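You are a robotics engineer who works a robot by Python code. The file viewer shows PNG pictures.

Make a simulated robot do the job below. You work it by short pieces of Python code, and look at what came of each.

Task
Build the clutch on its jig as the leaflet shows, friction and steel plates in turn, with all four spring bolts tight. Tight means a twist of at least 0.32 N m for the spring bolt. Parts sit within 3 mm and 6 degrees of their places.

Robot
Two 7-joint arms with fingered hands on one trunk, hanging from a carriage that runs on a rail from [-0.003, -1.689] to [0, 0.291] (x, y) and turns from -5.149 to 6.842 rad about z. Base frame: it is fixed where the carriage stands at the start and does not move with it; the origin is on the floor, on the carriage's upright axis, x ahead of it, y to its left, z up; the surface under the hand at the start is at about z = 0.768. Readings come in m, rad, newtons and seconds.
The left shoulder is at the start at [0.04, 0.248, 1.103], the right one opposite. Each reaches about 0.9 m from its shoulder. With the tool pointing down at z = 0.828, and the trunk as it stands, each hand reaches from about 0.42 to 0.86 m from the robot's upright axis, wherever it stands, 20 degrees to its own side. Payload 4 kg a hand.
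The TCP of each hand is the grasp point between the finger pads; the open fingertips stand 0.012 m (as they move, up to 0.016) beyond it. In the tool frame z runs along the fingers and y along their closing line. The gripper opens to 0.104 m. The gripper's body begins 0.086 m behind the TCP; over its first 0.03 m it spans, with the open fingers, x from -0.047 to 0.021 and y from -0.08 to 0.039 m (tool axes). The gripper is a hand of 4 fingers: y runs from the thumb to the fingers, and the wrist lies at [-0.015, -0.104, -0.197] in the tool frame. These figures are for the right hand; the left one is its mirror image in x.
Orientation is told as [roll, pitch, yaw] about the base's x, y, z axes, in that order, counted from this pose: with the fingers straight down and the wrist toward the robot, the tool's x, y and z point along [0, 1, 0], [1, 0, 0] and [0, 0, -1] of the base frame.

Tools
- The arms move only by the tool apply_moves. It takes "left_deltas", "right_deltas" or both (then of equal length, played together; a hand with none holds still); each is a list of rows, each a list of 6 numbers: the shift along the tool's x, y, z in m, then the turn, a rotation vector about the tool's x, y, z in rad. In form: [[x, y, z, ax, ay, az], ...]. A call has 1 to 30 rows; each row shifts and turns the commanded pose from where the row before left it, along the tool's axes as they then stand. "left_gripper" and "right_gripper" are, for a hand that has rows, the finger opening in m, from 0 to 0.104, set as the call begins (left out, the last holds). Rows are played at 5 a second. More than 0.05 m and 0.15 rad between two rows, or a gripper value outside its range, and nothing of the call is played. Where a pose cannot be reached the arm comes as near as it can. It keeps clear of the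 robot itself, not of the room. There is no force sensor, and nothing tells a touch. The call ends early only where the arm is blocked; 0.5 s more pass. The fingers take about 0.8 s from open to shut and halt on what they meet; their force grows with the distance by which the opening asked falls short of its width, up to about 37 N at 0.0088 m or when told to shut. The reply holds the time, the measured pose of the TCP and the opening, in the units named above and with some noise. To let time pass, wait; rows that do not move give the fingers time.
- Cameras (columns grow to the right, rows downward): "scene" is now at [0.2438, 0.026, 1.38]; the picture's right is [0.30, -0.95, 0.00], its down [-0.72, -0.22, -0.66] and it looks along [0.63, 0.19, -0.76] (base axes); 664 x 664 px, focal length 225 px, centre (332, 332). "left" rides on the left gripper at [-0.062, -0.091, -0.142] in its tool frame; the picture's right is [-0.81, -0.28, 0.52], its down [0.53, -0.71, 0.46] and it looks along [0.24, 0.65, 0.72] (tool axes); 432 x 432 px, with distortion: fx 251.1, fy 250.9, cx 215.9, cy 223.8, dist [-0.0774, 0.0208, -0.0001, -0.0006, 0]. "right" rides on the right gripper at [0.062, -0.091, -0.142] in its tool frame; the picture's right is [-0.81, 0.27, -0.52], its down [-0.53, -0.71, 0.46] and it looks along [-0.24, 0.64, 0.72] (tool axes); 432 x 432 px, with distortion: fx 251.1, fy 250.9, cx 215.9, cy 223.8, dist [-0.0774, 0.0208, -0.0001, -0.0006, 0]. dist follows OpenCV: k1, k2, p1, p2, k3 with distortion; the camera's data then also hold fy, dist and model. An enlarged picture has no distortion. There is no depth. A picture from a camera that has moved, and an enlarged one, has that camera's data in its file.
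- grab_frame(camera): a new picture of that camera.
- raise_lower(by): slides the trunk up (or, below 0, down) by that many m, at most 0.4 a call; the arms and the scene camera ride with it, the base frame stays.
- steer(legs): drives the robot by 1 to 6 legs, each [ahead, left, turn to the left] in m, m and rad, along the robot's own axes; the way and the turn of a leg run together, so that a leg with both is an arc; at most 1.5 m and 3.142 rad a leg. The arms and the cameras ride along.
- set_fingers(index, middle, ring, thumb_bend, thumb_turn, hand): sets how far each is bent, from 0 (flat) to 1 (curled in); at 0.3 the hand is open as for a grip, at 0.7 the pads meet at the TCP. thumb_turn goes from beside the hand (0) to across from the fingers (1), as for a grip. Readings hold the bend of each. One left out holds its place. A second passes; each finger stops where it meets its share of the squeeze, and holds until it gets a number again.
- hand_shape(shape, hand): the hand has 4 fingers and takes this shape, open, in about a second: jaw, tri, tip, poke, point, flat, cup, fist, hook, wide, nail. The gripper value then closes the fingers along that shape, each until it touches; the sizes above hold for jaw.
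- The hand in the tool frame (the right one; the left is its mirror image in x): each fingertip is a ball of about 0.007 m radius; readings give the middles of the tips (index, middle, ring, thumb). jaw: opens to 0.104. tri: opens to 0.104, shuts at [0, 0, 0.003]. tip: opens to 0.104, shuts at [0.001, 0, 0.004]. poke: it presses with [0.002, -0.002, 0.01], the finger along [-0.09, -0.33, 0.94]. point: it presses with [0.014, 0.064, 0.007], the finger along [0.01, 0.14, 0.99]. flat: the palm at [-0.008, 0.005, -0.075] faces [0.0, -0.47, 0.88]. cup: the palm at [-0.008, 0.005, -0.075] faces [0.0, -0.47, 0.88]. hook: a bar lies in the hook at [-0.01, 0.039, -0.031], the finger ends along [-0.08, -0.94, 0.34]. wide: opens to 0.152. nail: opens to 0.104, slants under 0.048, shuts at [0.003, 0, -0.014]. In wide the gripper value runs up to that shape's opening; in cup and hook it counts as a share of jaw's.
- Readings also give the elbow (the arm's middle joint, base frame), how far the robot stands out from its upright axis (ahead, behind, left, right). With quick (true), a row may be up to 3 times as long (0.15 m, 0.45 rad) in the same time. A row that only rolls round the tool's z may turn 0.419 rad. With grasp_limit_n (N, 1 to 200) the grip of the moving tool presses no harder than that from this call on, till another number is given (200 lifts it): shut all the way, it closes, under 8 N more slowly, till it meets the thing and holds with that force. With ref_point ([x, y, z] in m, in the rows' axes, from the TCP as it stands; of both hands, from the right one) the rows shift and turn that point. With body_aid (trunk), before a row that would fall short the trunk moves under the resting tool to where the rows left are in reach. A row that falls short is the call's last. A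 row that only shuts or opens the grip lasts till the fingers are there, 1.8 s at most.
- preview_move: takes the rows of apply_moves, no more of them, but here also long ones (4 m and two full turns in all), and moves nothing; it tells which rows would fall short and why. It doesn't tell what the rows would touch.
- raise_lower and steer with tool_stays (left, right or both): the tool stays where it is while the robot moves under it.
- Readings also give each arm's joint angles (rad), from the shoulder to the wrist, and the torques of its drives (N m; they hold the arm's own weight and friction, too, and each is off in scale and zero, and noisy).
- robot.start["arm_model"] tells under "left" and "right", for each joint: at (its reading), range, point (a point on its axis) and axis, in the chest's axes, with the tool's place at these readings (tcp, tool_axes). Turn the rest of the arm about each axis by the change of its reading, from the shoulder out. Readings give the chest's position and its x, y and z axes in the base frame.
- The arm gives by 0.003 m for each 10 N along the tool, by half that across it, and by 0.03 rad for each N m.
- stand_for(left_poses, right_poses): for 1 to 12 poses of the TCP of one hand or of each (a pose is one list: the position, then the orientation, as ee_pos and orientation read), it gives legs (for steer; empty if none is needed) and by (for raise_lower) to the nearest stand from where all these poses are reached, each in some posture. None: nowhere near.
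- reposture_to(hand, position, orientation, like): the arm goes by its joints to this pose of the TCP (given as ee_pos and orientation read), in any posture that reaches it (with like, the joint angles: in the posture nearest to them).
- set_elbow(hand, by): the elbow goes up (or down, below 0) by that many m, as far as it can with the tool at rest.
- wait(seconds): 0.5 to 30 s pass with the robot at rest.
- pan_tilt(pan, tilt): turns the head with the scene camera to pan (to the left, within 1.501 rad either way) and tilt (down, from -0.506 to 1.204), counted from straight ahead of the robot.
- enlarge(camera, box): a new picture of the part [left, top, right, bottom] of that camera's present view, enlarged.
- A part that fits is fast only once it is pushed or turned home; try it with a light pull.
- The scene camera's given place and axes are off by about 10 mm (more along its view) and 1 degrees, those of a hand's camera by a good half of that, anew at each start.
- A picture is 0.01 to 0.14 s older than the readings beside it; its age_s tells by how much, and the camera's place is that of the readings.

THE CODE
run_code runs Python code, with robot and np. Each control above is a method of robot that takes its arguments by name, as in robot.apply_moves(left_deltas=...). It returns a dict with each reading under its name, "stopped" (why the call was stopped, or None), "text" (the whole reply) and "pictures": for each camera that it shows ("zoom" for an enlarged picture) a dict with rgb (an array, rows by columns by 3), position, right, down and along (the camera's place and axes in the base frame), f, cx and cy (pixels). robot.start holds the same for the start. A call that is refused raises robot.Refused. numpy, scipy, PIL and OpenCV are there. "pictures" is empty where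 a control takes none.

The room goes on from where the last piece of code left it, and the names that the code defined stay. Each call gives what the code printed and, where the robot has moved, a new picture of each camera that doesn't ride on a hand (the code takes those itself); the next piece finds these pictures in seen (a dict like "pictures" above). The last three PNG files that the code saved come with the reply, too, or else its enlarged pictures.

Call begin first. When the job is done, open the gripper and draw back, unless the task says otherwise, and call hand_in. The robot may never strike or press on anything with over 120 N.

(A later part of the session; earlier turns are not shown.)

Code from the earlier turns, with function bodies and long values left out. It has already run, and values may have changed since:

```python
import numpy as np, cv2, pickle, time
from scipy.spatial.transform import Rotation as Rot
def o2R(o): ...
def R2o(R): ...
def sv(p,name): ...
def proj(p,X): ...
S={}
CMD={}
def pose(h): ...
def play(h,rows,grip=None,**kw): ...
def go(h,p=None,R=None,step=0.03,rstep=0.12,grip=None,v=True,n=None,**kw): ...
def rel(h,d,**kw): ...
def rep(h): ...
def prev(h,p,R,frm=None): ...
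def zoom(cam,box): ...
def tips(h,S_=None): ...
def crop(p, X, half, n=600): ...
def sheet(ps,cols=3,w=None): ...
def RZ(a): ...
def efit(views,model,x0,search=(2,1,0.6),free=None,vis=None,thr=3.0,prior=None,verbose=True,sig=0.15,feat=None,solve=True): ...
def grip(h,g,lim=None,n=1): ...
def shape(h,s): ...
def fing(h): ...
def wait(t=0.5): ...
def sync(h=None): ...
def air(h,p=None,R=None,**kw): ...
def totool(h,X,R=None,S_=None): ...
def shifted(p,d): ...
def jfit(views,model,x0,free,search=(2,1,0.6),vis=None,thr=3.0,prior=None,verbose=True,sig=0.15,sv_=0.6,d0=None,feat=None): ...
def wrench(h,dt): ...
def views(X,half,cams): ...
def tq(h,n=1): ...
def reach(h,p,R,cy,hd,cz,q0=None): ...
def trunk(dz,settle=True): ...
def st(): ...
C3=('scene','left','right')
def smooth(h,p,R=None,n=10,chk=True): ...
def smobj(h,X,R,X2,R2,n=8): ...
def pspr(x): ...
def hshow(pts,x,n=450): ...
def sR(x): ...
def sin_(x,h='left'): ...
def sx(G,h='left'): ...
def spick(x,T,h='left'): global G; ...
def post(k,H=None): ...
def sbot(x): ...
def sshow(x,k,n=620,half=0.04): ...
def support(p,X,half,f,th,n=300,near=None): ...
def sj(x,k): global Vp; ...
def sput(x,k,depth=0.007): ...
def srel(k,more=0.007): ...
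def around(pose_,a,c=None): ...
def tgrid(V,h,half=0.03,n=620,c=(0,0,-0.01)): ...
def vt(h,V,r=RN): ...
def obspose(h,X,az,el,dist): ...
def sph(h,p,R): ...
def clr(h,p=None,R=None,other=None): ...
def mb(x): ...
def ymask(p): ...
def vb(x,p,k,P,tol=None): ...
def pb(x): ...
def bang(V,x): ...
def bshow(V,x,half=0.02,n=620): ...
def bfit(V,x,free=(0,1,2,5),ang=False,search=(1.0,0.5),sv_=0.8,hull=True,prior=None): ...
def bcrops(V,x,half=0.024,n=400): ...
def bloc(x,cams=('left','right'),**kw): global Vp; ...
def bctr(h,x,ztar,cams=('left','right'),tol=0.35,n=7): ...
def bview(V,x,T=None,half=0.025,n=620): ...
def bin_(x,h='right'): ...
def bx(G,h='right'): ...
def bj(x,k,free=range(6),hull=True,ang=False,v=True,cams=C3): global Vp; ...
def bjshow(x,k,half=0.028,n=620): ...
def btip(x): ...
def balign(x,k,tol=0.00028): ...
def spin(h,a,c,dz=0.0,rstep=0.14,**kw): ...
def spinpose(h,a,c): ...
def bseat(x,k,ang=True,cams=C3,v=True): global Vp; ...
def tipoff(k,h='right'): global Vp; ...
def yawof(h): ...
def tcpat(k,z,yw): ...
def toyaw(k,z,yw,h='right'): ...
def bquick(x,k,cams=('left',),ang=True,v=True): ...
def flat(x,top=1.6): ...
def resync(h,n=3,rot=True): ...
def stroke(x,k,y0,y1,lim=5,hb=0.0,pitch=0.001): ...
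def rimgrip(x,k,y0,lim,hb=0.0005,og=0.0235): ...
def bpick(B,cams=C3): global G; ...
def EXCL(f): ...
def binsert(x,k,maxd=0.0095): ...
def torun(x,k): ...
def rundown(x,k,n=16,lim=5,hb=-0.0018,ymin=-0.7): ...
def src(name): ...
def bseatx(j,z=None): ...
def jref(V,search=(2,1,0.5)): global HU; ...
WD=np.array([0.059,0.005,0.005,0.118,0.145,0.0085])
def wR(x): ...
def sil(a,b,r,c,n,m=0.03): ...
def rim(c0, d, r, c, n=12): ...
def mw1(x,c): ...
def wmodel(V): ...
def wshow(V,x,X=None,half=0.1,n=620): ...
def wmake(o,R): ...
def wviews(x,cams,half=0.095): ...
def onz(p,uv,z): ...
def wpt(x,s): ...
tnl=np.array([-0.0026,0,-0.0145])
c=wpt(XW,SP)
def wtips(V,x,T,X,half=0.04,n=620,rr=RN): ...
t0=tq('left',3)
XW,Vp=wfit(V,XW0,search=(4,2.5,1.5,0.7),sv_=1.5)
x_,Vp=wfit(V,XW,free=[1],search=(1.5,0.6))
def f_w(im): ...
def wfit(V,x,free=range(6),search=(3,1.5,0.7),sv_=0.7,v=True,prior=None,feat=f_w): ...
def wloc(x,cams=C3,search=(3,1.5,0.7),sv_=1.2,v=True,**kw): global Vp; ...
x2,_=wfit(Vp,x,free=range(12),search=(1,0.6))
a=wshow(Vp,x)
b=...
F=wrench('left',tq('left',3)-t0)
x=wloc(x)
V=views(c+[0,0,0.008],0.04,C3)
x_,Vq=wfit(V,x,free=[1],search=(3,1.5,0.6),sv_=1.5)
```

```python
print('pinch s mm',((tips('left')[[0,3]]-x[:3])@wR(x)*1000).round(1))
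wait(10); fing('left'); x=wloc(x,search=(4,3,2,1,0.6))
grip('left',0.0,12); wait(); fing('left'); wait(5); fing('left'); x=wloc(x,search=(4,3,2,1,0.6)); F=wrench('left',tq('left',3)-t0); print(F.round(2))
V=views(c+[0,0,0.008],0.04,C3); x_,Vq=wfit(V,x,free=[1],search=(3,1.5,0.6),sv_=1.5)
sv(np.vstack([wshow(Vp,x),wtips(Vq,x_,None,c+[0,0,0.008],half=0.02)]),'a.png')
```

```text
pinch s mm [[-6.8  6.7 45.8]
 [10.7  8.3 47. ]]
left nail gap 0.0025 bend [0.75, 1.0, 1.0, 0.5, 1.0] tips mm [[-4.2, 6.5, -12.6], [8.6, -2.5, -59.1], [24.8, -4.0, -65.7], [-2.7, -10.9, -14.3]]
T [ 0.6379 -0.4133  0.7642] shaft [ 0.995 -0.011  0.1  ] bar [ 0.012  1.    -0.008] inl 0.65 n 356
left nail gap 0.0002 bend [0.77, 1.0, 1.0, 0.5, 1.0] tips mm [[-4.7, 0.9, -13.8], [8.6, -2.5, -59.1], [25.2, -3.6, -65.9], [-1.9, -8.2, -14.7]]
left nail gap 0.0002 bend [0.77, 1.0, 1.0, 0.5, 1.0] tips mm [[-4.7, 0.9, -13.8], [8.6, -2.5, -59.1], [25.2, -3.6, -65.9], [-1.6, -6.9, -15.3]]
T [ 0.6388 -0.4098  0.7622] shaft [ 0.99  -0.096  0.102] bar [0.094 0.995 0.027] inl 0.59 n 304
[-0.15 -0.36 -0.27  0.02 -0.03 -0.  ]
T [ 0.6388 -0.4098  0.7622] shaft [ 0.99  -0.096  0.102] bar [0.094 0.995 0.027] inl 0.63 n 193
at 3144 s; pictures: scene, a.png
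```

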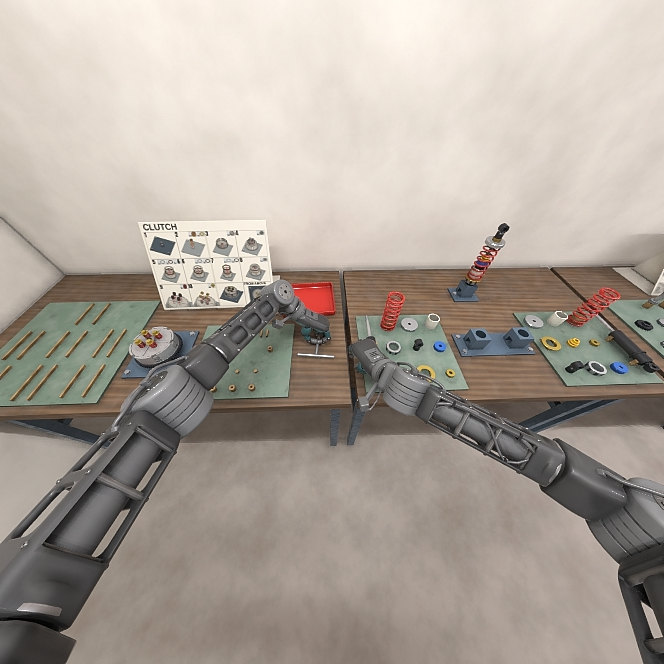

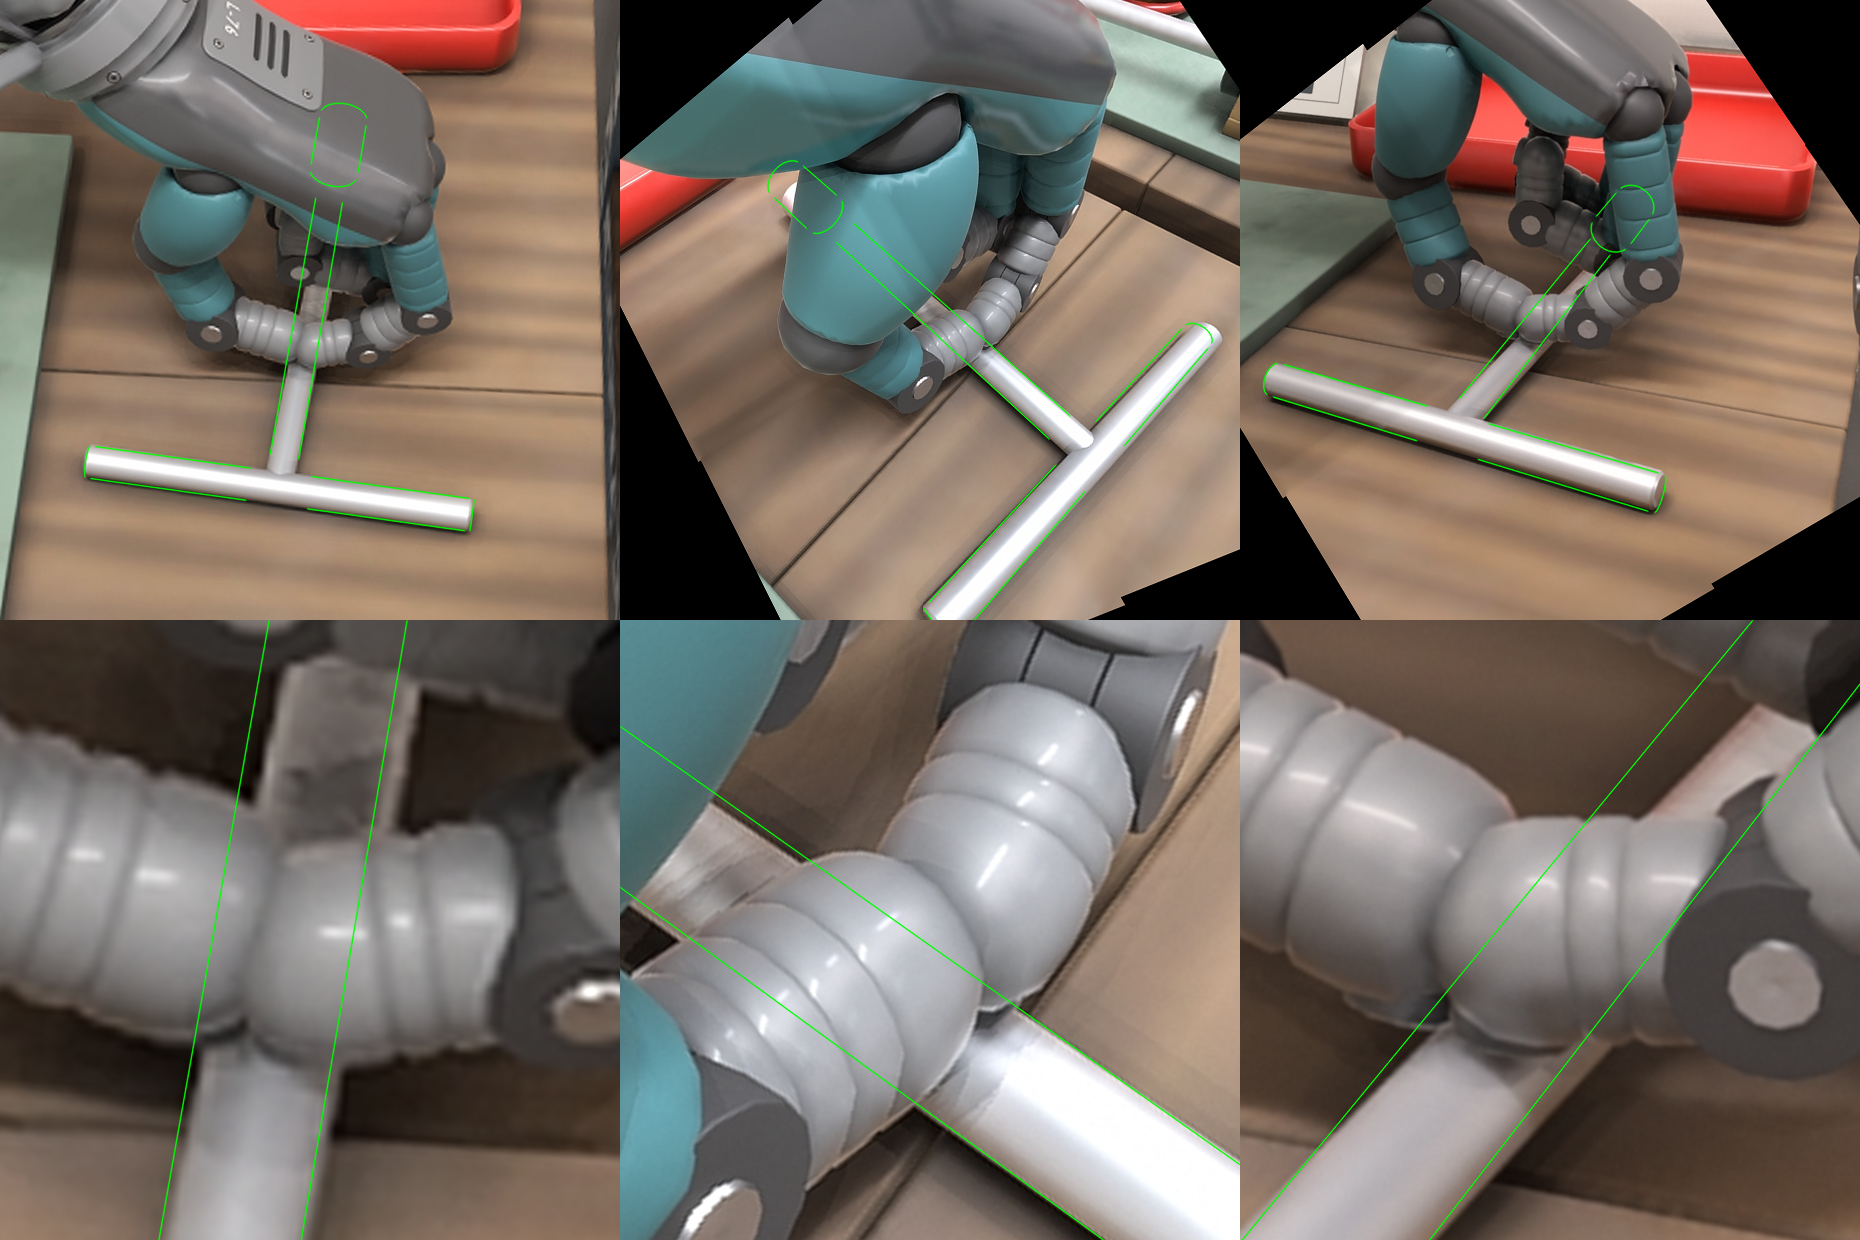

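```python
trunk(0.004); grip('left',0.022,200); wait(); trunk(0.02); sync()
x=wmake([0.639,-0.41,0.764],np.c_[[0.09,0.996,0],[0,0,1],[0.996,-0.09,0.0]]@Rot.from_rotvec([-0.021,0,0]).as_matrix()); print(wR(x)[:,2])
x=wloc(x,search=(4,3,2,1,0.6)); x=wloc(x); XW=x.copy(); sv(wshow(Vp,x),'a.png'); st()
def wtilt(E,az,t):
    d=np.array([np.cos(t)*np.cos(az),np.cos(t)*np.sin(az),-np.sin(t)]); u=np.array([-np.sin(az),np.cos(az),0]); R=np.c_[u,np.cross(d,u),d]
    return wmake(np.array(E)-d*WD[4],R)
def hposes(E,az,t,sp=0.038,lean=None,dr=0.0):
    w=wtilt(E,az,t); R=wR(w); lean=t if lean is None else lean
    RL=RZ(az)@Rot.from_rotvec([0,lean,0]).as_matrix()@o2R([-0.1,0,-np.pi/2]); pl=wpt(w,sp)-RL@np.array([-0.0035,0,-0.008])
    RR=R@Rot.from_rotvec([dr,0,0]).as_matrix(); pr=w[:3]-RR@np.array([-0.002,0,-0.006]); return pl,RL,pr,RR
for Ex in(0.78,0.73):
  for az in(-0.09,0.3):
    for cy,hd in((-0.403,-0.196),(-0.46,-0.25),(-0.46,-0.1)):
        pl,RL,pr,RR=hposes([Ex,-0.42,0.768],az,np.radians(27)); q,e=reach('left',pl,RL,cy,hd,1.09); q2,e2=reach('right',pr,RR,cy,hd,1.09)
        print(Ex,az,cy,hd,'L',q,round(e,3),'R',q2,round(e2,3))
print(R2o(RR),R2o(RL),clr('right',pr,RR,other=(pl,RL)))
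```

```text
[ 0.9957 -0.09    0.021 ]
T [ 0.6375 -0.4096  0.7646] shaft [ 0.993 -0.117  0.031] bar [ 0.117  0.993 -0.003] inl 0.82 n 379
T [ 0.6376 -0.4096  0.7645] shaft [ 0.993 -0.116  0.03 ] bar [ 0.117  0.993 -0.003] inl 0.81 n 385
chest [-0.0009, -0.4044, 1.1398] hd -0.196 elbows [0.3951, -0.174, 1.0294] [0.2005, -0.8717, 1.0124] so [0.733, 0.094, 0.379, 0.489]
0.78 -0.09 -0.403 -0.196 L [ 1.4   0.03 -0.96  0.06  1.66 -1.8  -1.2 ] 0.076 R [ 0.72  0.02 -1.24  1.3  -1.1  -1.04  1.68] 0.0
0.78 -0.09 -0.46 -0.25 L [ 1.39  0.16 -0.9   0.06  1.6  -1.86 -1.26] 0.056 R [ 0.77 -0.2  -1.31  1.07 -1.12 -1.06  1.74] 0.0
0.78 -0.09 -0.46 -0.1 L [ 1.41  0.   -0.99  0.06  1.65 -1.84 -1.25] 0.09 R [ 0.74 -0.03 -1.25  1.25 -1.09 -1.14  1.67] 0.0
0.78 0.3 -0.403 -0.196 L [ 1.37  0.01 -0.86  0.06  1.67 -1.53 -0.93] 0.039 R [ 0.52  0.18 -0.86  1.45 -1.33 -0.32  1.79] 0.0
0.78 0.3 -0.46 -0.25 L [ 1.34  0.17 -0.72  0.13  1.56 -1.59 -0.96] 0.016 R [ 0.61  0.04 -1.02  1.31 -1.35 -0.41  1.84] 0.0
0.78 0.3 -0.46 -0.1 L [ 1.37 -0.01 -0.9   0.06  1.69 -1.58 -0.98] 0.052 R [ 0.58  0.23 -0.99  1.47 -1.22 -0.52  1.76] 0.0
0.73 -0.09 -0.403 -0.196 L [ 1.38  0.01 -0.89  0.06  1.61 -1.79 -1.19] 0.031 R [ 0.64  0.09 -1.27  1.5  -1.11 -1.12  1.6 ] 0.0
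0.73 -0.09 -0.46 -0.25 L [ 1.3   0.2  -0.77  0.22  1.54 -1.85 -1.19] 0.003 R [ 0.68 -0.11 -1.34  1.3  -1.12 -1.14  1.64] 0.0
0.73 -0.09 -0.46 -0.1 L [ 1.38 -0.01 -0.94  0.06  1.63 -1.84 -1.25] 0.044 R [ 0.66  0.04 -1.28  1.43 -1.11 -1.23  1.59] 0.0
0.73 0.3 -0.403 -0.196 L [ 1.19  0.22 -0.9   0.6   1.72 -1.47 -0.67] 0.0 R [ 0.47  0.31 -0.96  1.64 -1.2  -0.44  1.7 ] 0.0
0.73 0.3 -0.46 -0.25 L [ 1.09  0.47 -0.88  0.85  1.78 -1.49 -0.63] 0.0 R [ 0.55  0.15 -1.09  1.52 -1.22 -0.51  1.7 ] 0.0
0.73 0.3 -0.46 -0.1 L [ 1.28  0.08 -0.88  0.32  1.69 -1.56 -0.86] 0.0 R [ 0.53  0.32 -1.06  1.66 -1.15 -0.63  1.68] 0.0
[ 0.     -1.0996  0.3   ] [-0.5712  0.     -1.2708] {'table': -15, 'jig': 462, 'posts': 496, 'leaf': 243, 'hand': 15}
at 3149 s; pictures: scene, a.png
```

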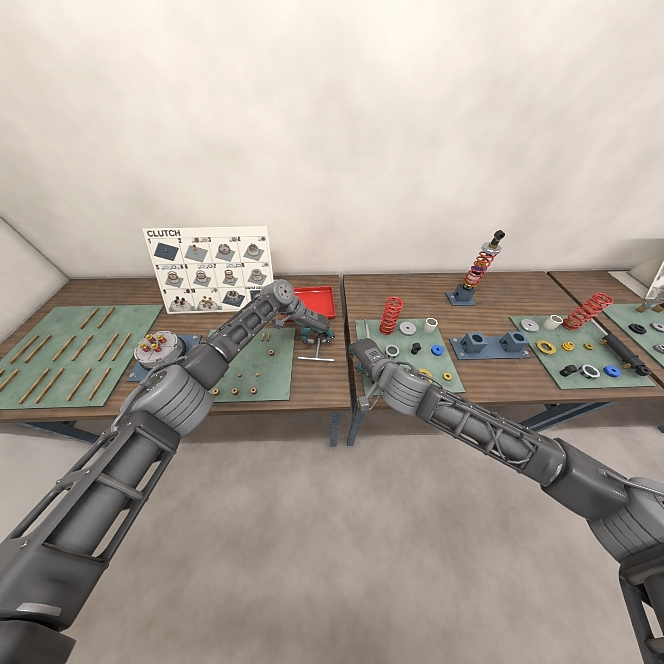

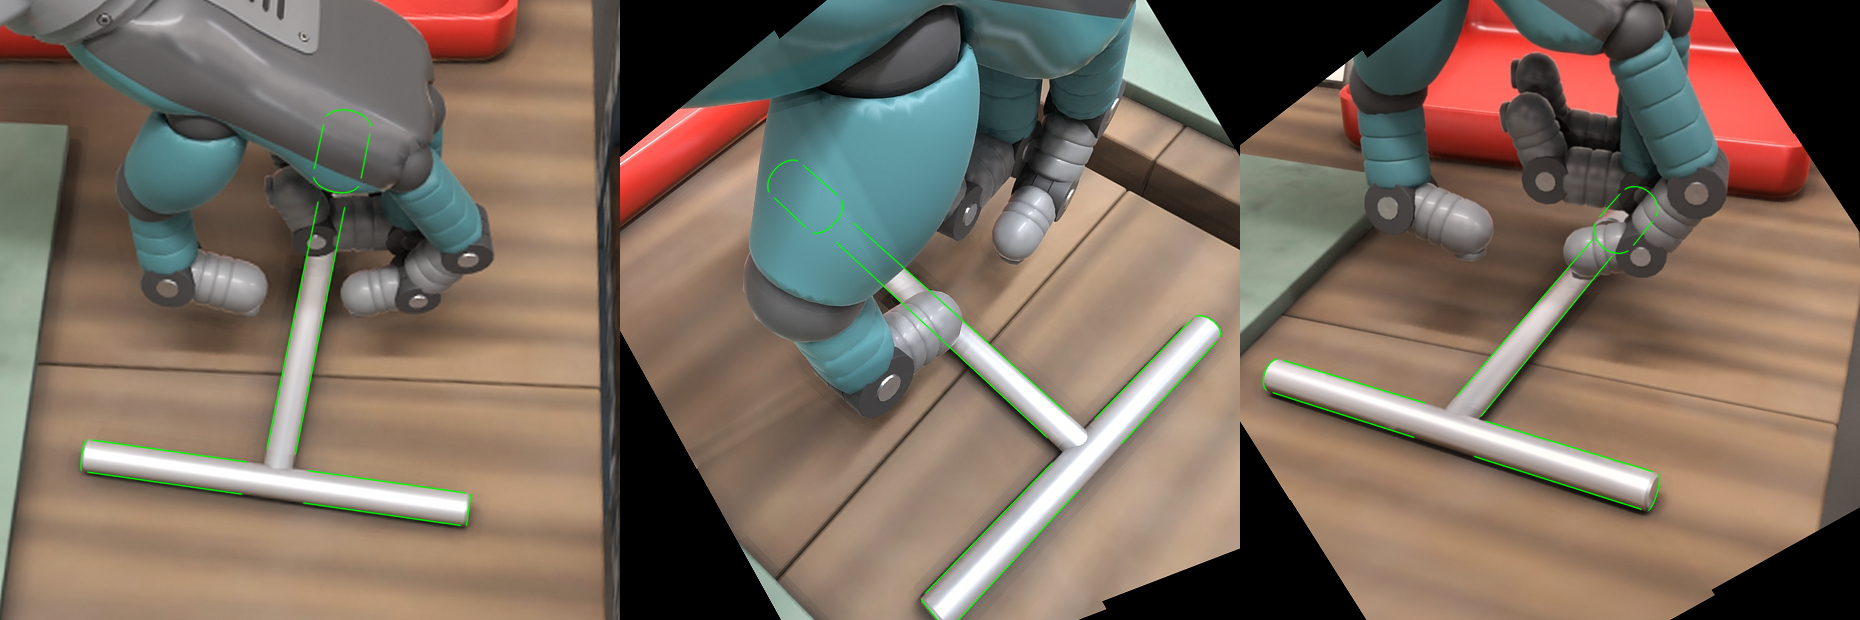

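```python
def lpinch(x,sp,lim=5):
    global t0L
    az=np.arctan2(wR(x)[1,2],wR(x)[0,2]); Rl=o2R([-0.10,0,-np.pi/2+az+0.02]); c=wpt(x,sp); c[2]=0.766
    air('left',c+[0,0,0.019]-Rl@tnl+[-0.002,0,0],Rl,v=False)
    for it in range(4):
        wait(); x=wloc(x,v=False); V=[shifted(p,d) for p,d in zip(views(c+[0,0,0.01],0.04,C3),jfit.D)]; x_,Vq=wfit(V,x,free=[1],search=(1.5,0.6),v=False); T=vt('left',Vq)
        e=(T-wpt(x_,sp))@wR(x_)*1000; print(e.round(1).tolist()); m=e.mean(0); m[0]-=0.4
        if abs(m[0])<0.7 and abs(m[2])<1.3: break
        d=-(wR(x)[:,0]*m[0]+wR(x)[:,2]*m[2])/1000; d[2]=0.0012*(-1)**it; rel('left',d,v=False)
    t0L=tq('left',3); trunk(0.7715-tips('left')[[0,3],2].min())
    for i in range(8):
        trunk(-0.001); F=wrench('left',tq('left',2)-t0L); print('%.4f'%S['left_ee_pos'][2],F[:3].round(2),tips('left')[[0,3],2].round(4))
        if F[2]>1.2: break
    grip('left',0.0,lim); wait(); fing('left'); return x
SP=0.037; print(CMD['right'][0],S['right_joint angles'] if 'right_joint angles' in S else [k_ for k_ in S])
x=lpinch(XW,SP)
for i in range(3):
    trunk(0.004); x=wloc(x,search=(4,3,2,1,0.6)); fing('left')
F=wrench('left',tq('left',3)-t0L); print(F.round(2)); x=wloc(x); fing('left')
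c=wpt(x,SP); V=views(c,0.04,C3); x_,Vq=wfit(V,x,free=[1],search=(3,1.5,0.6),sv_=1.5)
sv(np.vstack([wshow(Vp,x),wtips(Vq,x_,None,c,half=0.025)]),'a.png')
```

```text
[ 0.5739 -0.5241  0.8517] [1.082, 0.646, -1.401, 1.852, 0.37, -0.791, 0.977]
[[-18.6, 18.6, 0.3], [17.6, 20.6, 0.1]]
[[-17.6, 20.1, 0.2], [18.8, 21.6, 0.0]]
0.7572 [0.15 0.25 0.23] [0.7699 0.7726]
0.7561 [0.   0.24 0.2 ] [0.7688 0.7715]
0.7537 [-0.08  0.15  0.26] [0.7664 0.7691]
0.7561 [-0.03 -0.01  0.36] [0.7688 0.7715]
0.7535 [ 0.06 -0.02  0.29] [0.7662 0.7689]
0.7535 [-0.75  0.13  2.46] [0.7678 0.7685]
left nail gap 0.0062 bend [0.75, 0.94, 0.96, 0.5, 1.0] tips mm [[-4.3, 7.7, -14.0], [7.4, -3.4, -49.4], [25.6, -7.5, -56.9], [-3.0, -12.4, -16.4]]
T [ 0.6368 -0.4062  0.7646] shaft [ 0.99  -0.14   0.021] bar [ 0.14   0.99  -0.005] inl 0.76 n 361
left nail gap 0.0035 bend [0.75, 1.0, 1.0, 0.5, 1.0] tips mm [[-3.9, 6.7, -13.1], [8.3, -2.4, -57.5], [24.7, -6.3, -63.5], [-2.2, -11.4, -14.9]]
T [ 0.6368 -0.4062  0.7696] shaft [ 0.99  -0.138 -0.02 ] bar [ 0.137  0.99  -0.036] inl 0.81 n 322
left nail gap 0.0035 bend [0.75, 1.0, 1.0, 0.5, 1.0] tips mm [[-3.9, 6.7, -13.1], [8.3, -2.4, -57.5], [24.7, -6.3, -63.5], [-2.3, -12.1, -15.4]]
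T [ 0.637  -0.4064  0.7746] shaft [ 0.99  -0.134 -0.048] bar [ 0.132  0.99  -0.043] inl 0.83 n 385
left nail gap 0.0028 bend [0.75, 1.0, 1.0, 0.5, 1.0] tips mm [[-3.9, 6.7, -13.1], [8.3, -2.4, -57.5], [24.7, -5.6, -63.2], [-3.1, -10.9, -14.5]]
[-0.08  0.19 -0.96  0.04 -0.03  0.  ]
T [ 0.6365 -0.4084  0.7751] shaft [ 0.995 -0.089 -0.05 ] bar [ 0.083  0.99  -0.11 ] inl 0.71 n 352
left nail gap 0.0026 bend [0.75, 1.0, 1.0, 0.5, 1.0] tips mm [[-3.9, 6.7, -13.1], [8.3, -2.4, -57.5], [24.7, -5.6, -63.2], [-3.1, -10.9, -14.5]]
T [ 0.6365 -0.4082  0.7751] shaft [ 0.995 -0.089 -0.05 ] bar [ 0.083  0.99  -0.11 ] inl 0.82 n 217
at 3174 s; pictures: scene, a.png
```

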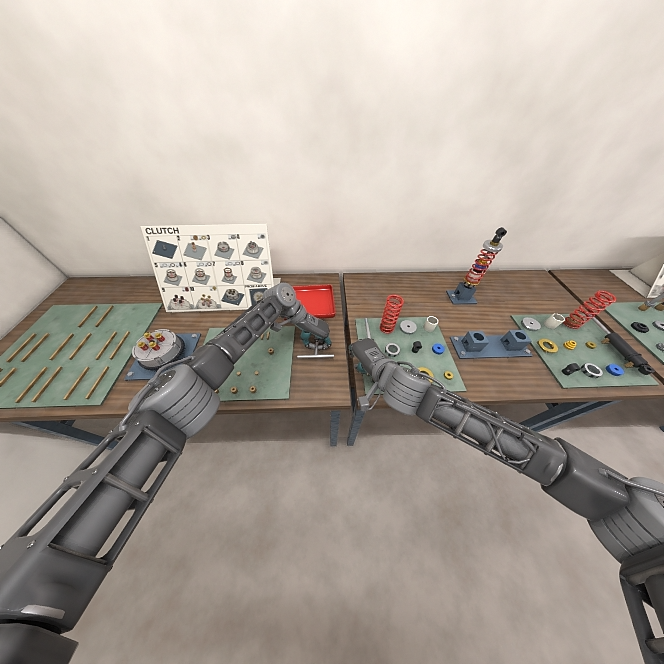

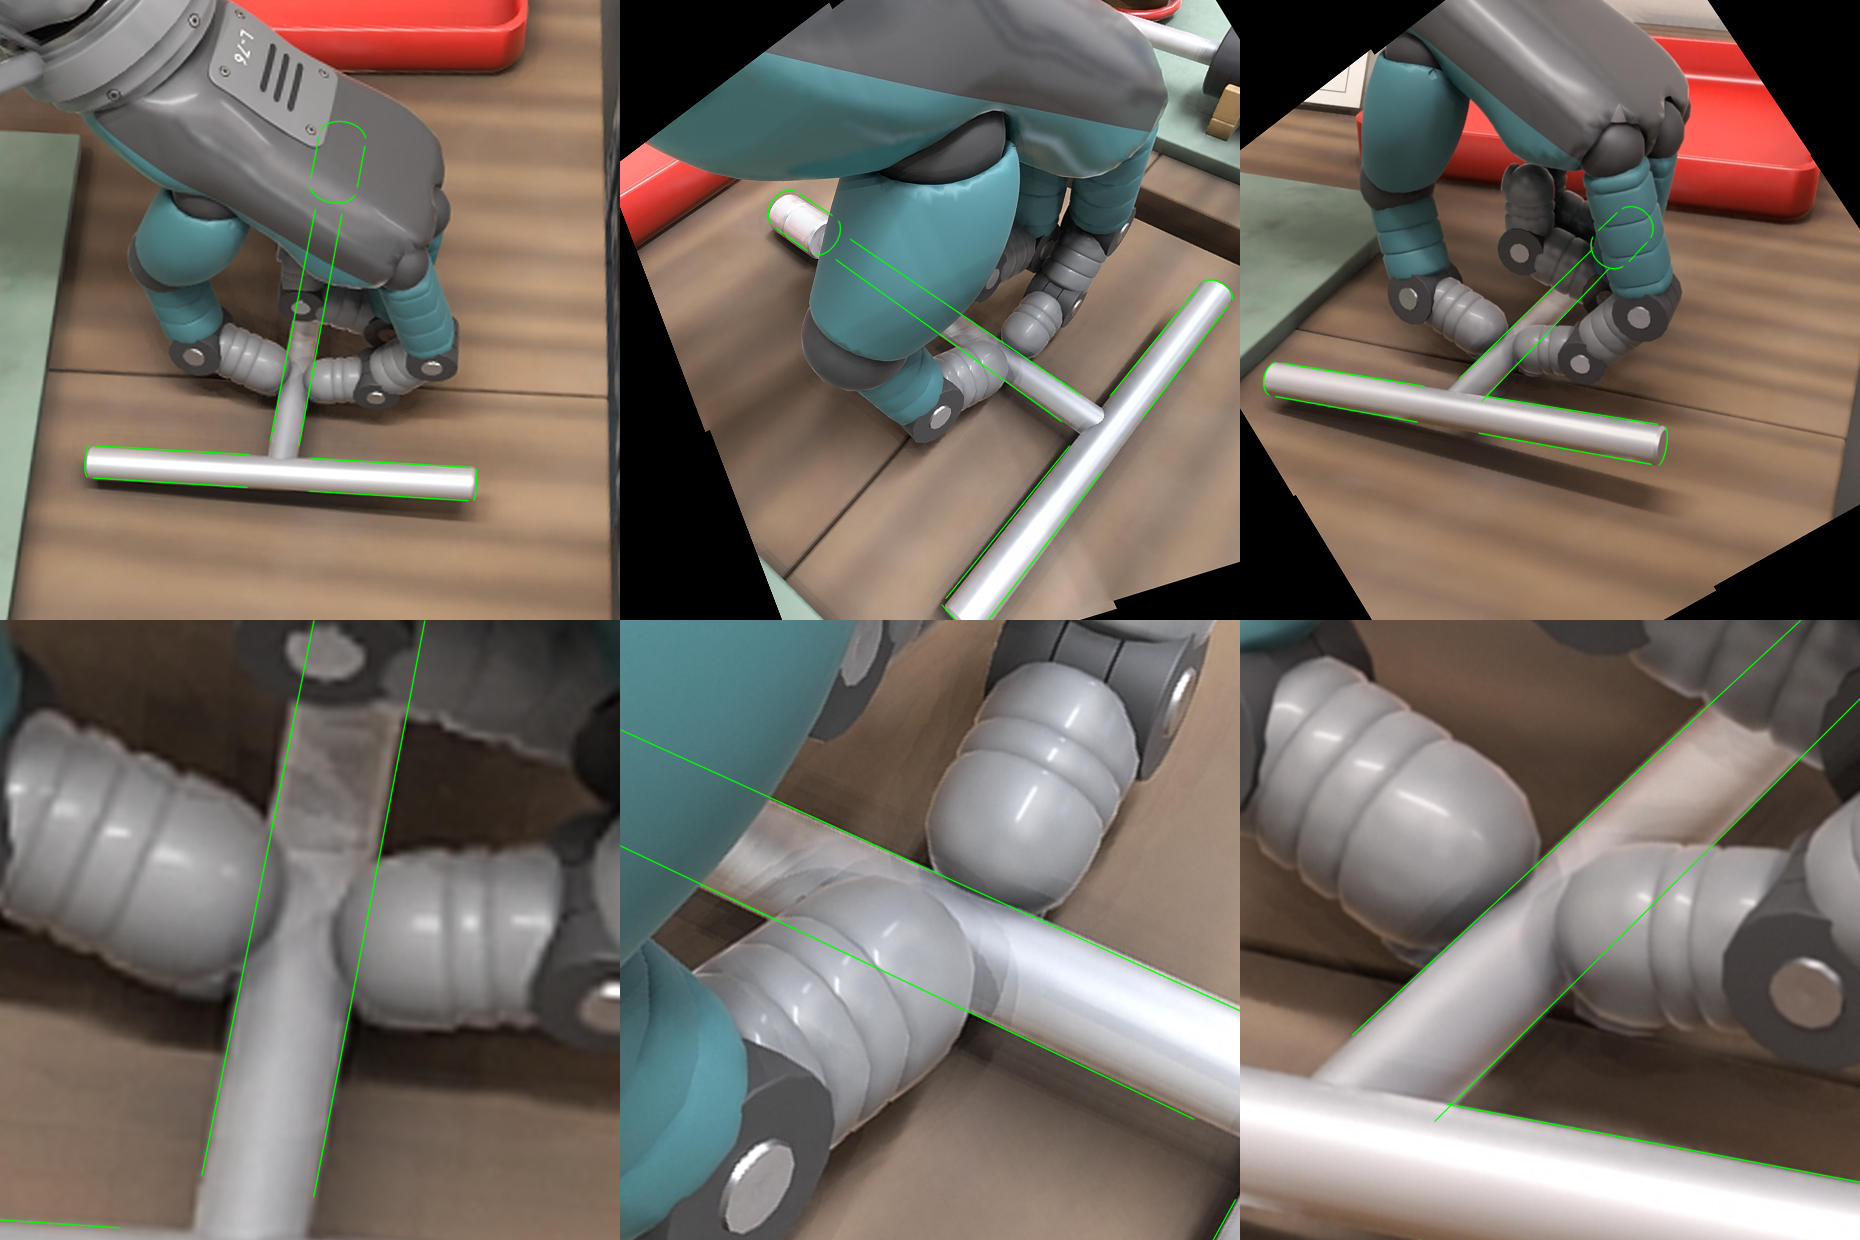

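```python
sync(); az0=np.arctan2(wR(x)[1,2],wR(x)[0,2]); P0=wpt(x,SP); EH=np.array([0.70,-0.41,0.768]); AZH=0.3
P1=np.r_[EH[:2]-(WD[4]-SP)*np.array([np.cos(AZH),np.sin(AZH)]),P0[2]]
rel('right',[-0.05,0,0.03],v=False); shape('right','jaw'); grip('right',0.036,200)
G=totool('left',x[:3],wR(x))
smobj('left',P0,np.eye(3),P1,RZ(AZH-az0),n=16); wait(); fing('left')
def wx(G,h):
    p,R=pose(h); return wmake(p+R@G[0],R@G[1])
x=wloc(wx(G,'left'),search=(6,4,3,2,1,0.6)); a=wshow(Vp,x)
pl,RL,pr,RR=hposes(EH,AZH,np.radians(27),sp=SP); print(prev('right',pr-RR[:,2]*0.065,RR)); sv(a,'a.png')
```

```text
left nail gap 0.0026 bend [0.75, 1.0, 1.0, 0.5, 1.0] tips mm [[-3.9, 6.7, -13.1], [8.3, -2.4, -57.5], [24.7, -5.6, -63.2], [-3.1, -10.9, -14.5]]
T [ 0.5649 -0.4546  0.7757] shaft [ 0.944  0.326 -0.06 ] bar [-0.331  0.937 -0.111] inl 0.80 n 424
every row is in reach
right fingertips at the last pose, as now bent (base frame): [[0.541, -0.45, 0.88], [0.546, -0.466, 0.881], [0.548, -0.483, 0.883], [0.519, -0.463, 0.836]]
at 3181 s; pictures: scene, a.png
```

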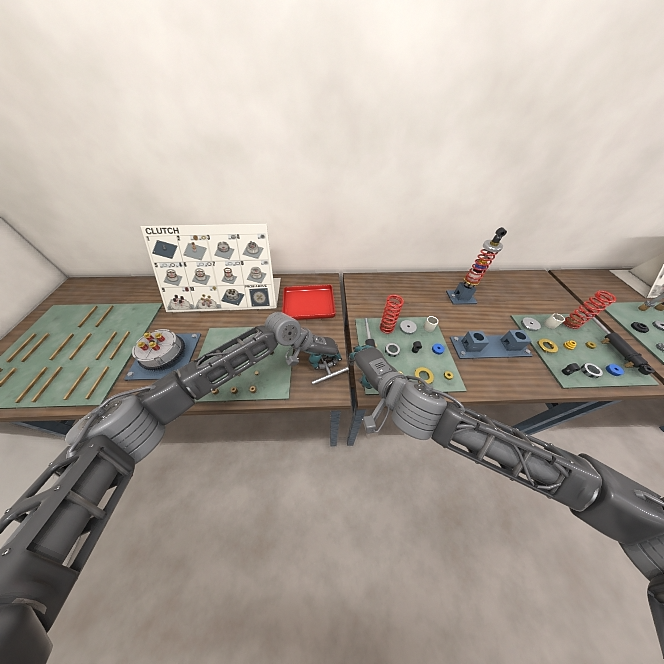

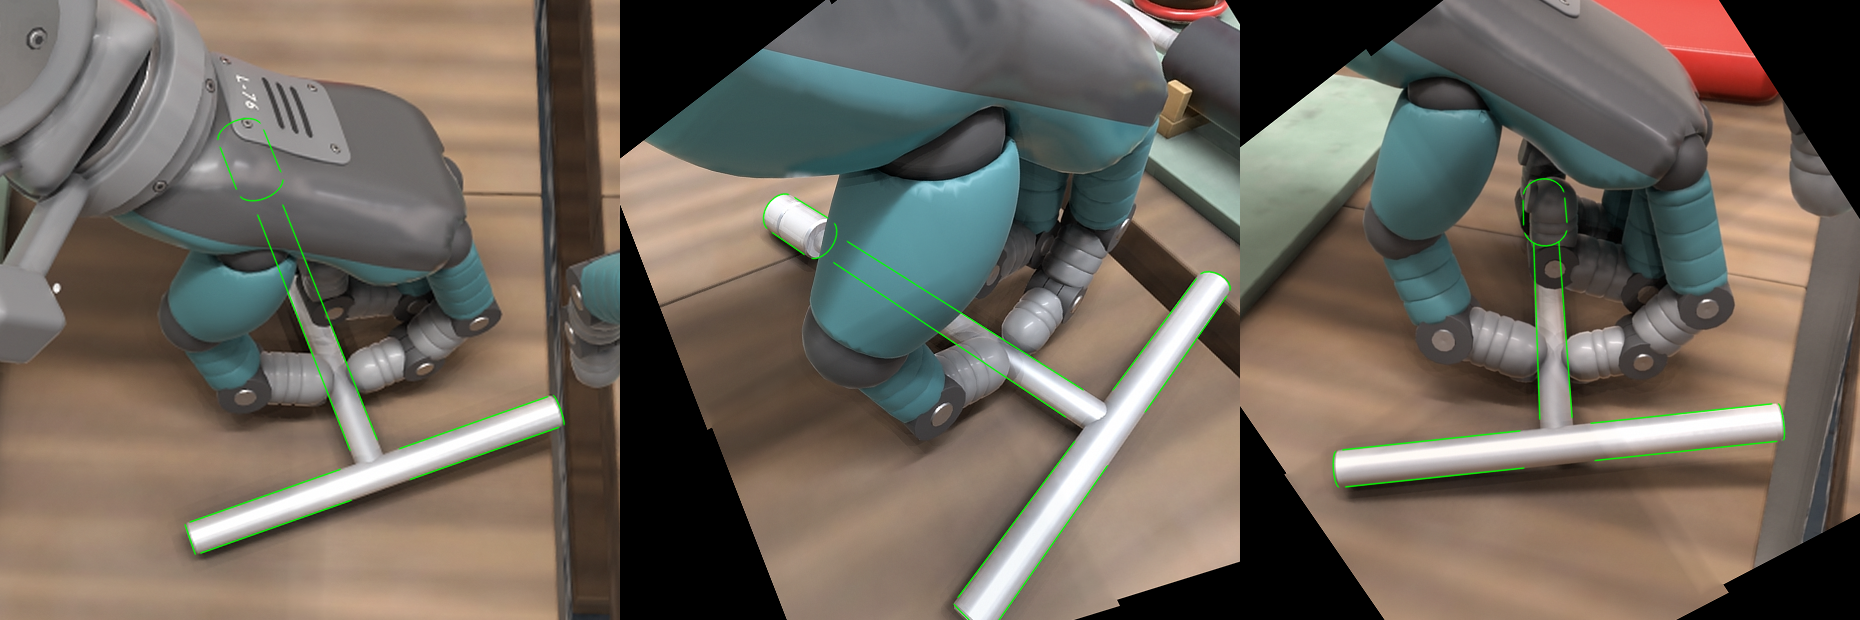

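```python
G=totool('left',x[:3],wR(x)); smooth('left',CMD['left'][0]+[0,0.025,0],None,n=6); wait(); fing('left')
x=wloc(wx(G,'left'),search=(4,3,2,1,0.6)); EH=wpt(x,WD[4]); AZH=np.arctan2(wR(x)[1,2],wR(x)[0,2]); print(EH,AZH)
TH=np.radians(28); pl,RL,pr,RR=hposes(EH,AZH,TH,sp=SP)
air('right',pr-RR[:,2]*0.07+[0,0,0.03],RR,rstep=0.1,v=False); air('right',pr-RR[:,2]*0.065,RR); st(); print(S['right_joint angles']); fing('right'); print(clr('right'))
pp=[robot.grab_frame(camera=c_)['pictures'][c_] for c_ in('left','right')]; pz=zoom('scene',[270,320,400,450])
sv(sheet([cv2.resize(p['rgb'],(620,620),interpolation=cv2.INTER_CUBIC) for p in [pz]+pp],3),'a.png')
```

```text
left nail gap 0.0026 bend [0.75, 1.0, 1.0, 0.5, 1.0] tips mm [[-3.9, 6.7, -13.1], [8.3, -2.4, -57.5], [24.7, -5.6, -63.2], [-3.1, -10.9, -14.5]]
T [ 0.5648 -0.4293  0.7741] shaft [ 0.939  0.34  -0.051] bar [-0.343  0.933 -0.108] inl 0.83 n 411
[ 0.6982 -0.381   0.7669] 0.34690395271395513
right p [ 0.5312 -0.4401  0.8599] o [-0.001 -1.078  0.342] err mm [ 0.6 -0.6 -1.4] rad [-0.002  0.004 -0.006] gap 0.0363
chest [0.0003, -0.4053, 1.1344] hd -0.196 elbows [0.3549, -0.0618, 0.9834] [0.1216, -0.8131, 0.8809] so [0.655, 0.094, 0.488, 0.45]
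[0.529, 0.503, -1.23, 1.874, -1.141, -0.675, 1.744]
right jaw gap 0.0363 bend [0.56, 0.56, 0.56, 0.55, 1.0] tips mm [[6.7, 23.9, 4.4], [-11.4, 25.2, 4.4], [-27.3, 26.5, -0.4], [-0.3, -25.9, 1.6]]
{'table': 20, 'jig': 462, 'posts': 494, 'leaf': 330, 'hand': 30}
at 3186 s; pictures: scene, a.png
```

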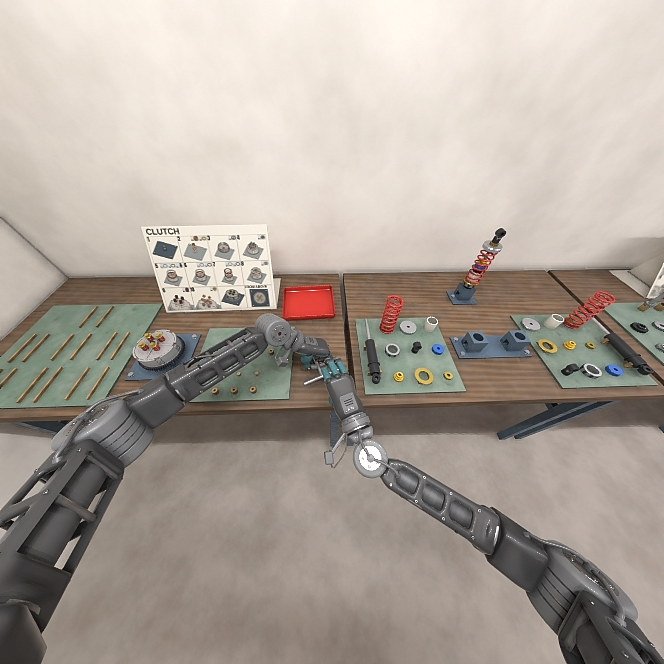

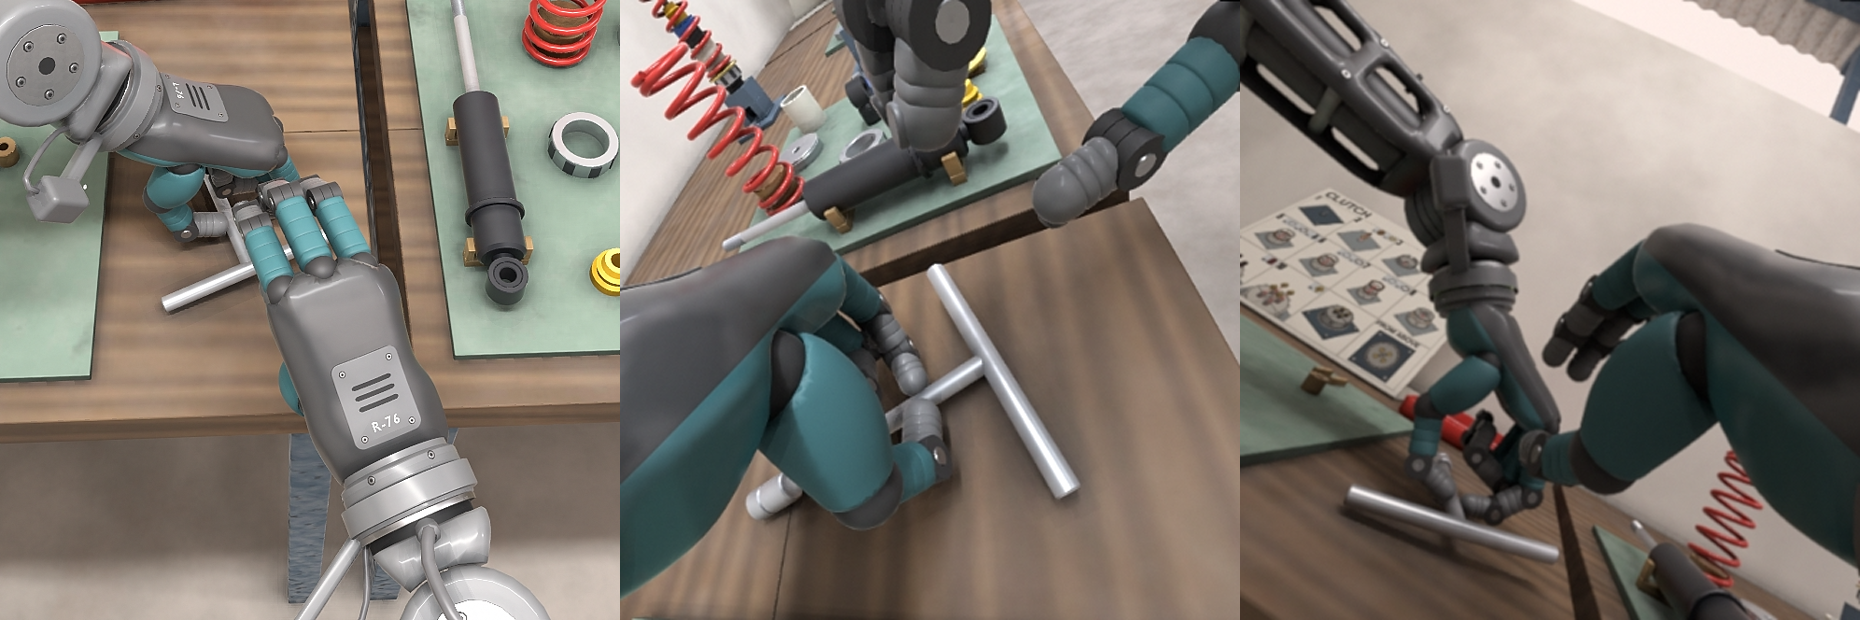

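```python
def arc(h,C,ax,ang,n=10,chk=True,**kw):
    p0,Ra=CMD[h]; C=np.array(C,float); ax=np.array(ax,float)/np.linalg.norm(ax); s=(1-np.cos(np.pi*np.arange(1,n+1)/n))/2; rows=[]; pp,Rq=p0,Ra
    for a in s:
        Z=Rot.from_rotvec(ax*ang*a).as_matrix(); p=C+Z@(p0-C); R=Z@Ra
        rows.append([float(v) for v in np.r_[Rq.T@(p-pp),Rot.from_matrix(Rq.T@R).as_rotvec()]]); pp,Rq=p,R
    if chk:
        t=robot.preview_move(**{h+'_deltas':rows})['text']
        if not t.startswith('every'): raise RuntimeError(t)
    return play(h,rows,**kw)
uH=np.array([-np.sin(AZH),np.cos(AZH),0]); CH=EH-[0,0,0.008]; G=totool('left',x[:3],wR(x))
arc('left',CH,uH,0.2,n=8); wait(); fing('left'); x=wloc(wx(G,'left'),search=(4,3,2,1,0.6)); print('socket end',wpt(x,WD[4]).round(4)); G=totool('left',x[:3],wR(x))
if S['left_finger_gap']>0.0018:
    arc('left',CH,uH,TH-0.2-0.051,n=8); wait(); fing('left'); x=wloc(wx(G,'left'),search=(4,3,2,1,0.6)); print('socket end',wpt(x,WD[4]).round(4))
print(totool('right',x[:3],wR(x))); sv(wshow(Vp,x,X=wpt(x,0.02),half=0.1),'a.png')
```

```text
left nail gap 0.0026 bend [0.75, 1.0, 1.0, 0.5, 1.0] tips mm [[-3.9, 6.7, -13.1], [8.3, -2.4, -57.5], [24.7, -5.6, -63.2], [-3.1, -10.9, -14.5]]
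T [ 0.5715 -0.4276  0.8033] shaft [ 0.908  0.333 -0.256] bar [-0.37   0.922 -0.113] inl 0.77 n 361
socket end [ 0.7004 -0.3803  0.767 ]
left nail gap 0.0026 bend [0.75, 1.0, 1.0, 0.5, 1.0] tips mm [[-3.9, 6.7, -13.1], [8.3, -2.4, -57.5], [24.7, -5.6, -63.2], [-3.1, -10.9, -14.5]]
T [ 0.5848 -0.4226  0.8347] shaft [ 0.822  0.299 -0.485] bar [-0.388  0.917 -0.093] inl 0.82 n 454
socket end [ 0.7015 -0.3802  0.7659]
(array([-0.0013,  0.0041,  0.0617]), array([[ 0.9942,  0.1076,  0.0062],
       [-0.1075,  0.9941, -0.0152],
       [-0.0078,  0.0144,  0.9999]]))
at 3191 s; pictures: scene, a.png
```

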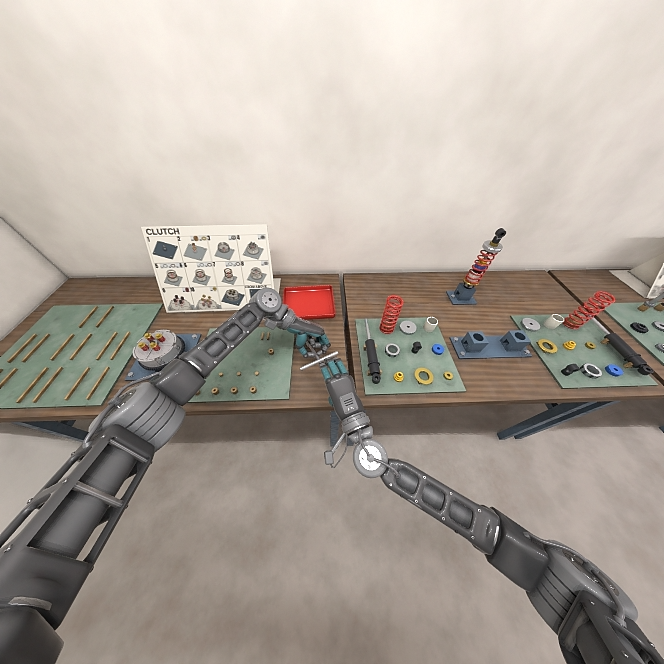

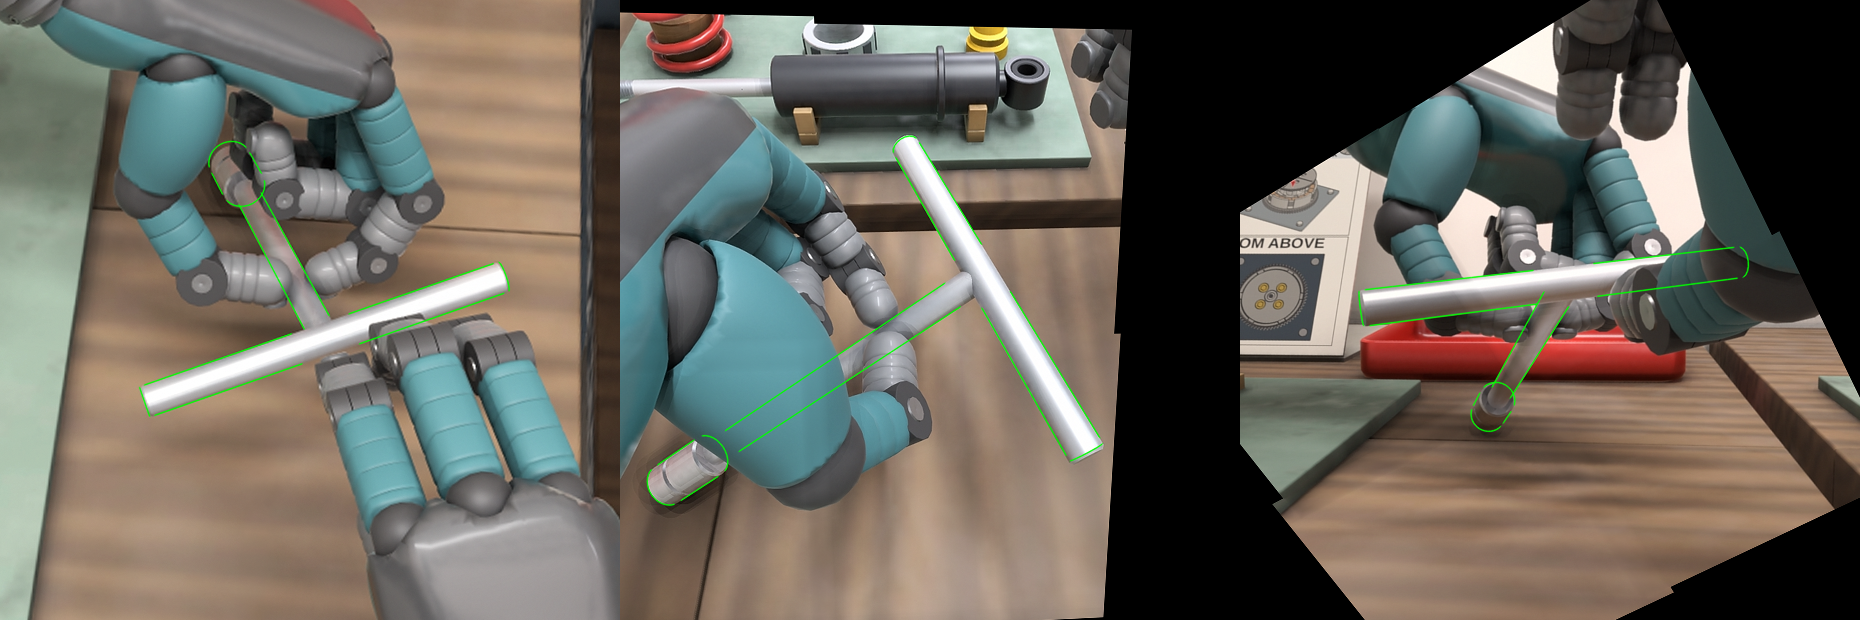

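```python
GB=np.array([-0.002,0.0,-0.003]); RR=wR(x); pr=x[:3]-RR@GB
smooth('right',pr-RR[:,2]*0.022,RR,n=6); wait(); rep('right'); x=wloc(x,search=(2,1,0.6)); g=totool('right',x[:3],wR(x)); print((g[0]*1000).round(1),Rot.from_matrix(g[1]).as_rotvec().round(3))
go('right',CMD['right'][0]+CMD['right'][1]@(g[0]-GB),None,n=3); wait(); x=wloc(x,search=(2,1,0.6)); g=totool('right',x[:3],wR(x)); print((g[0]*1000).round(1),Rot.from_matrix(g[1]).as_rotvec().round(3)); fing('left')
V=[shifted(p,d) for p,d in zip(views(x[:3],0.044,C3),jfit.D)]
sv(wtips(V,x,tips('right'),x[:3],half=0.045,rr=[0.007]*4),'a.png')
```

```text
right p [ 0.5679 -0.4257  0.8448] o [-0.182 -1.056  0.558] err mm [-0.5  0.8  1. ] rad [ 0.004  0.001 -0.001] gap 0.0363
T [ 0.5847 -0.4221  0.8342] shaft [ 0.823  0.297 -0.484] bar [-0.385  0.918 -0.091] inl 0.56 n 184
[-2.3 -1.3 20. ] [-0.    -0.003 -0.001]
right p [ 0.5867 -0.4195  0.8324] o [-0.182 -1.056  0.558] err mm [-0.2  0.7  0.9] rad [ 0.004  0.001 -0.001] gap 0.0363
T [ 0.5841 -0.4209  0.8344] shaft [ 0.823  0.29  -0.489] bar [-0.39   0.914 -0.114] inl 0.55 n 163
[-0.5  0.5 -3.1] [ 0.006 -0.008 -0.024]
left nail gap 0.0033 bend [0.75, 1.0, 1.0, 0.5, 1.0] tips mm [[-3.8, 8.4, -12.8], [8.3, -2.4, -57.5], [24.7, -5.6, -63.2], [-3.1, -10.9, -14.5]]
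at 3195 s; pictures: scene, a.png
```

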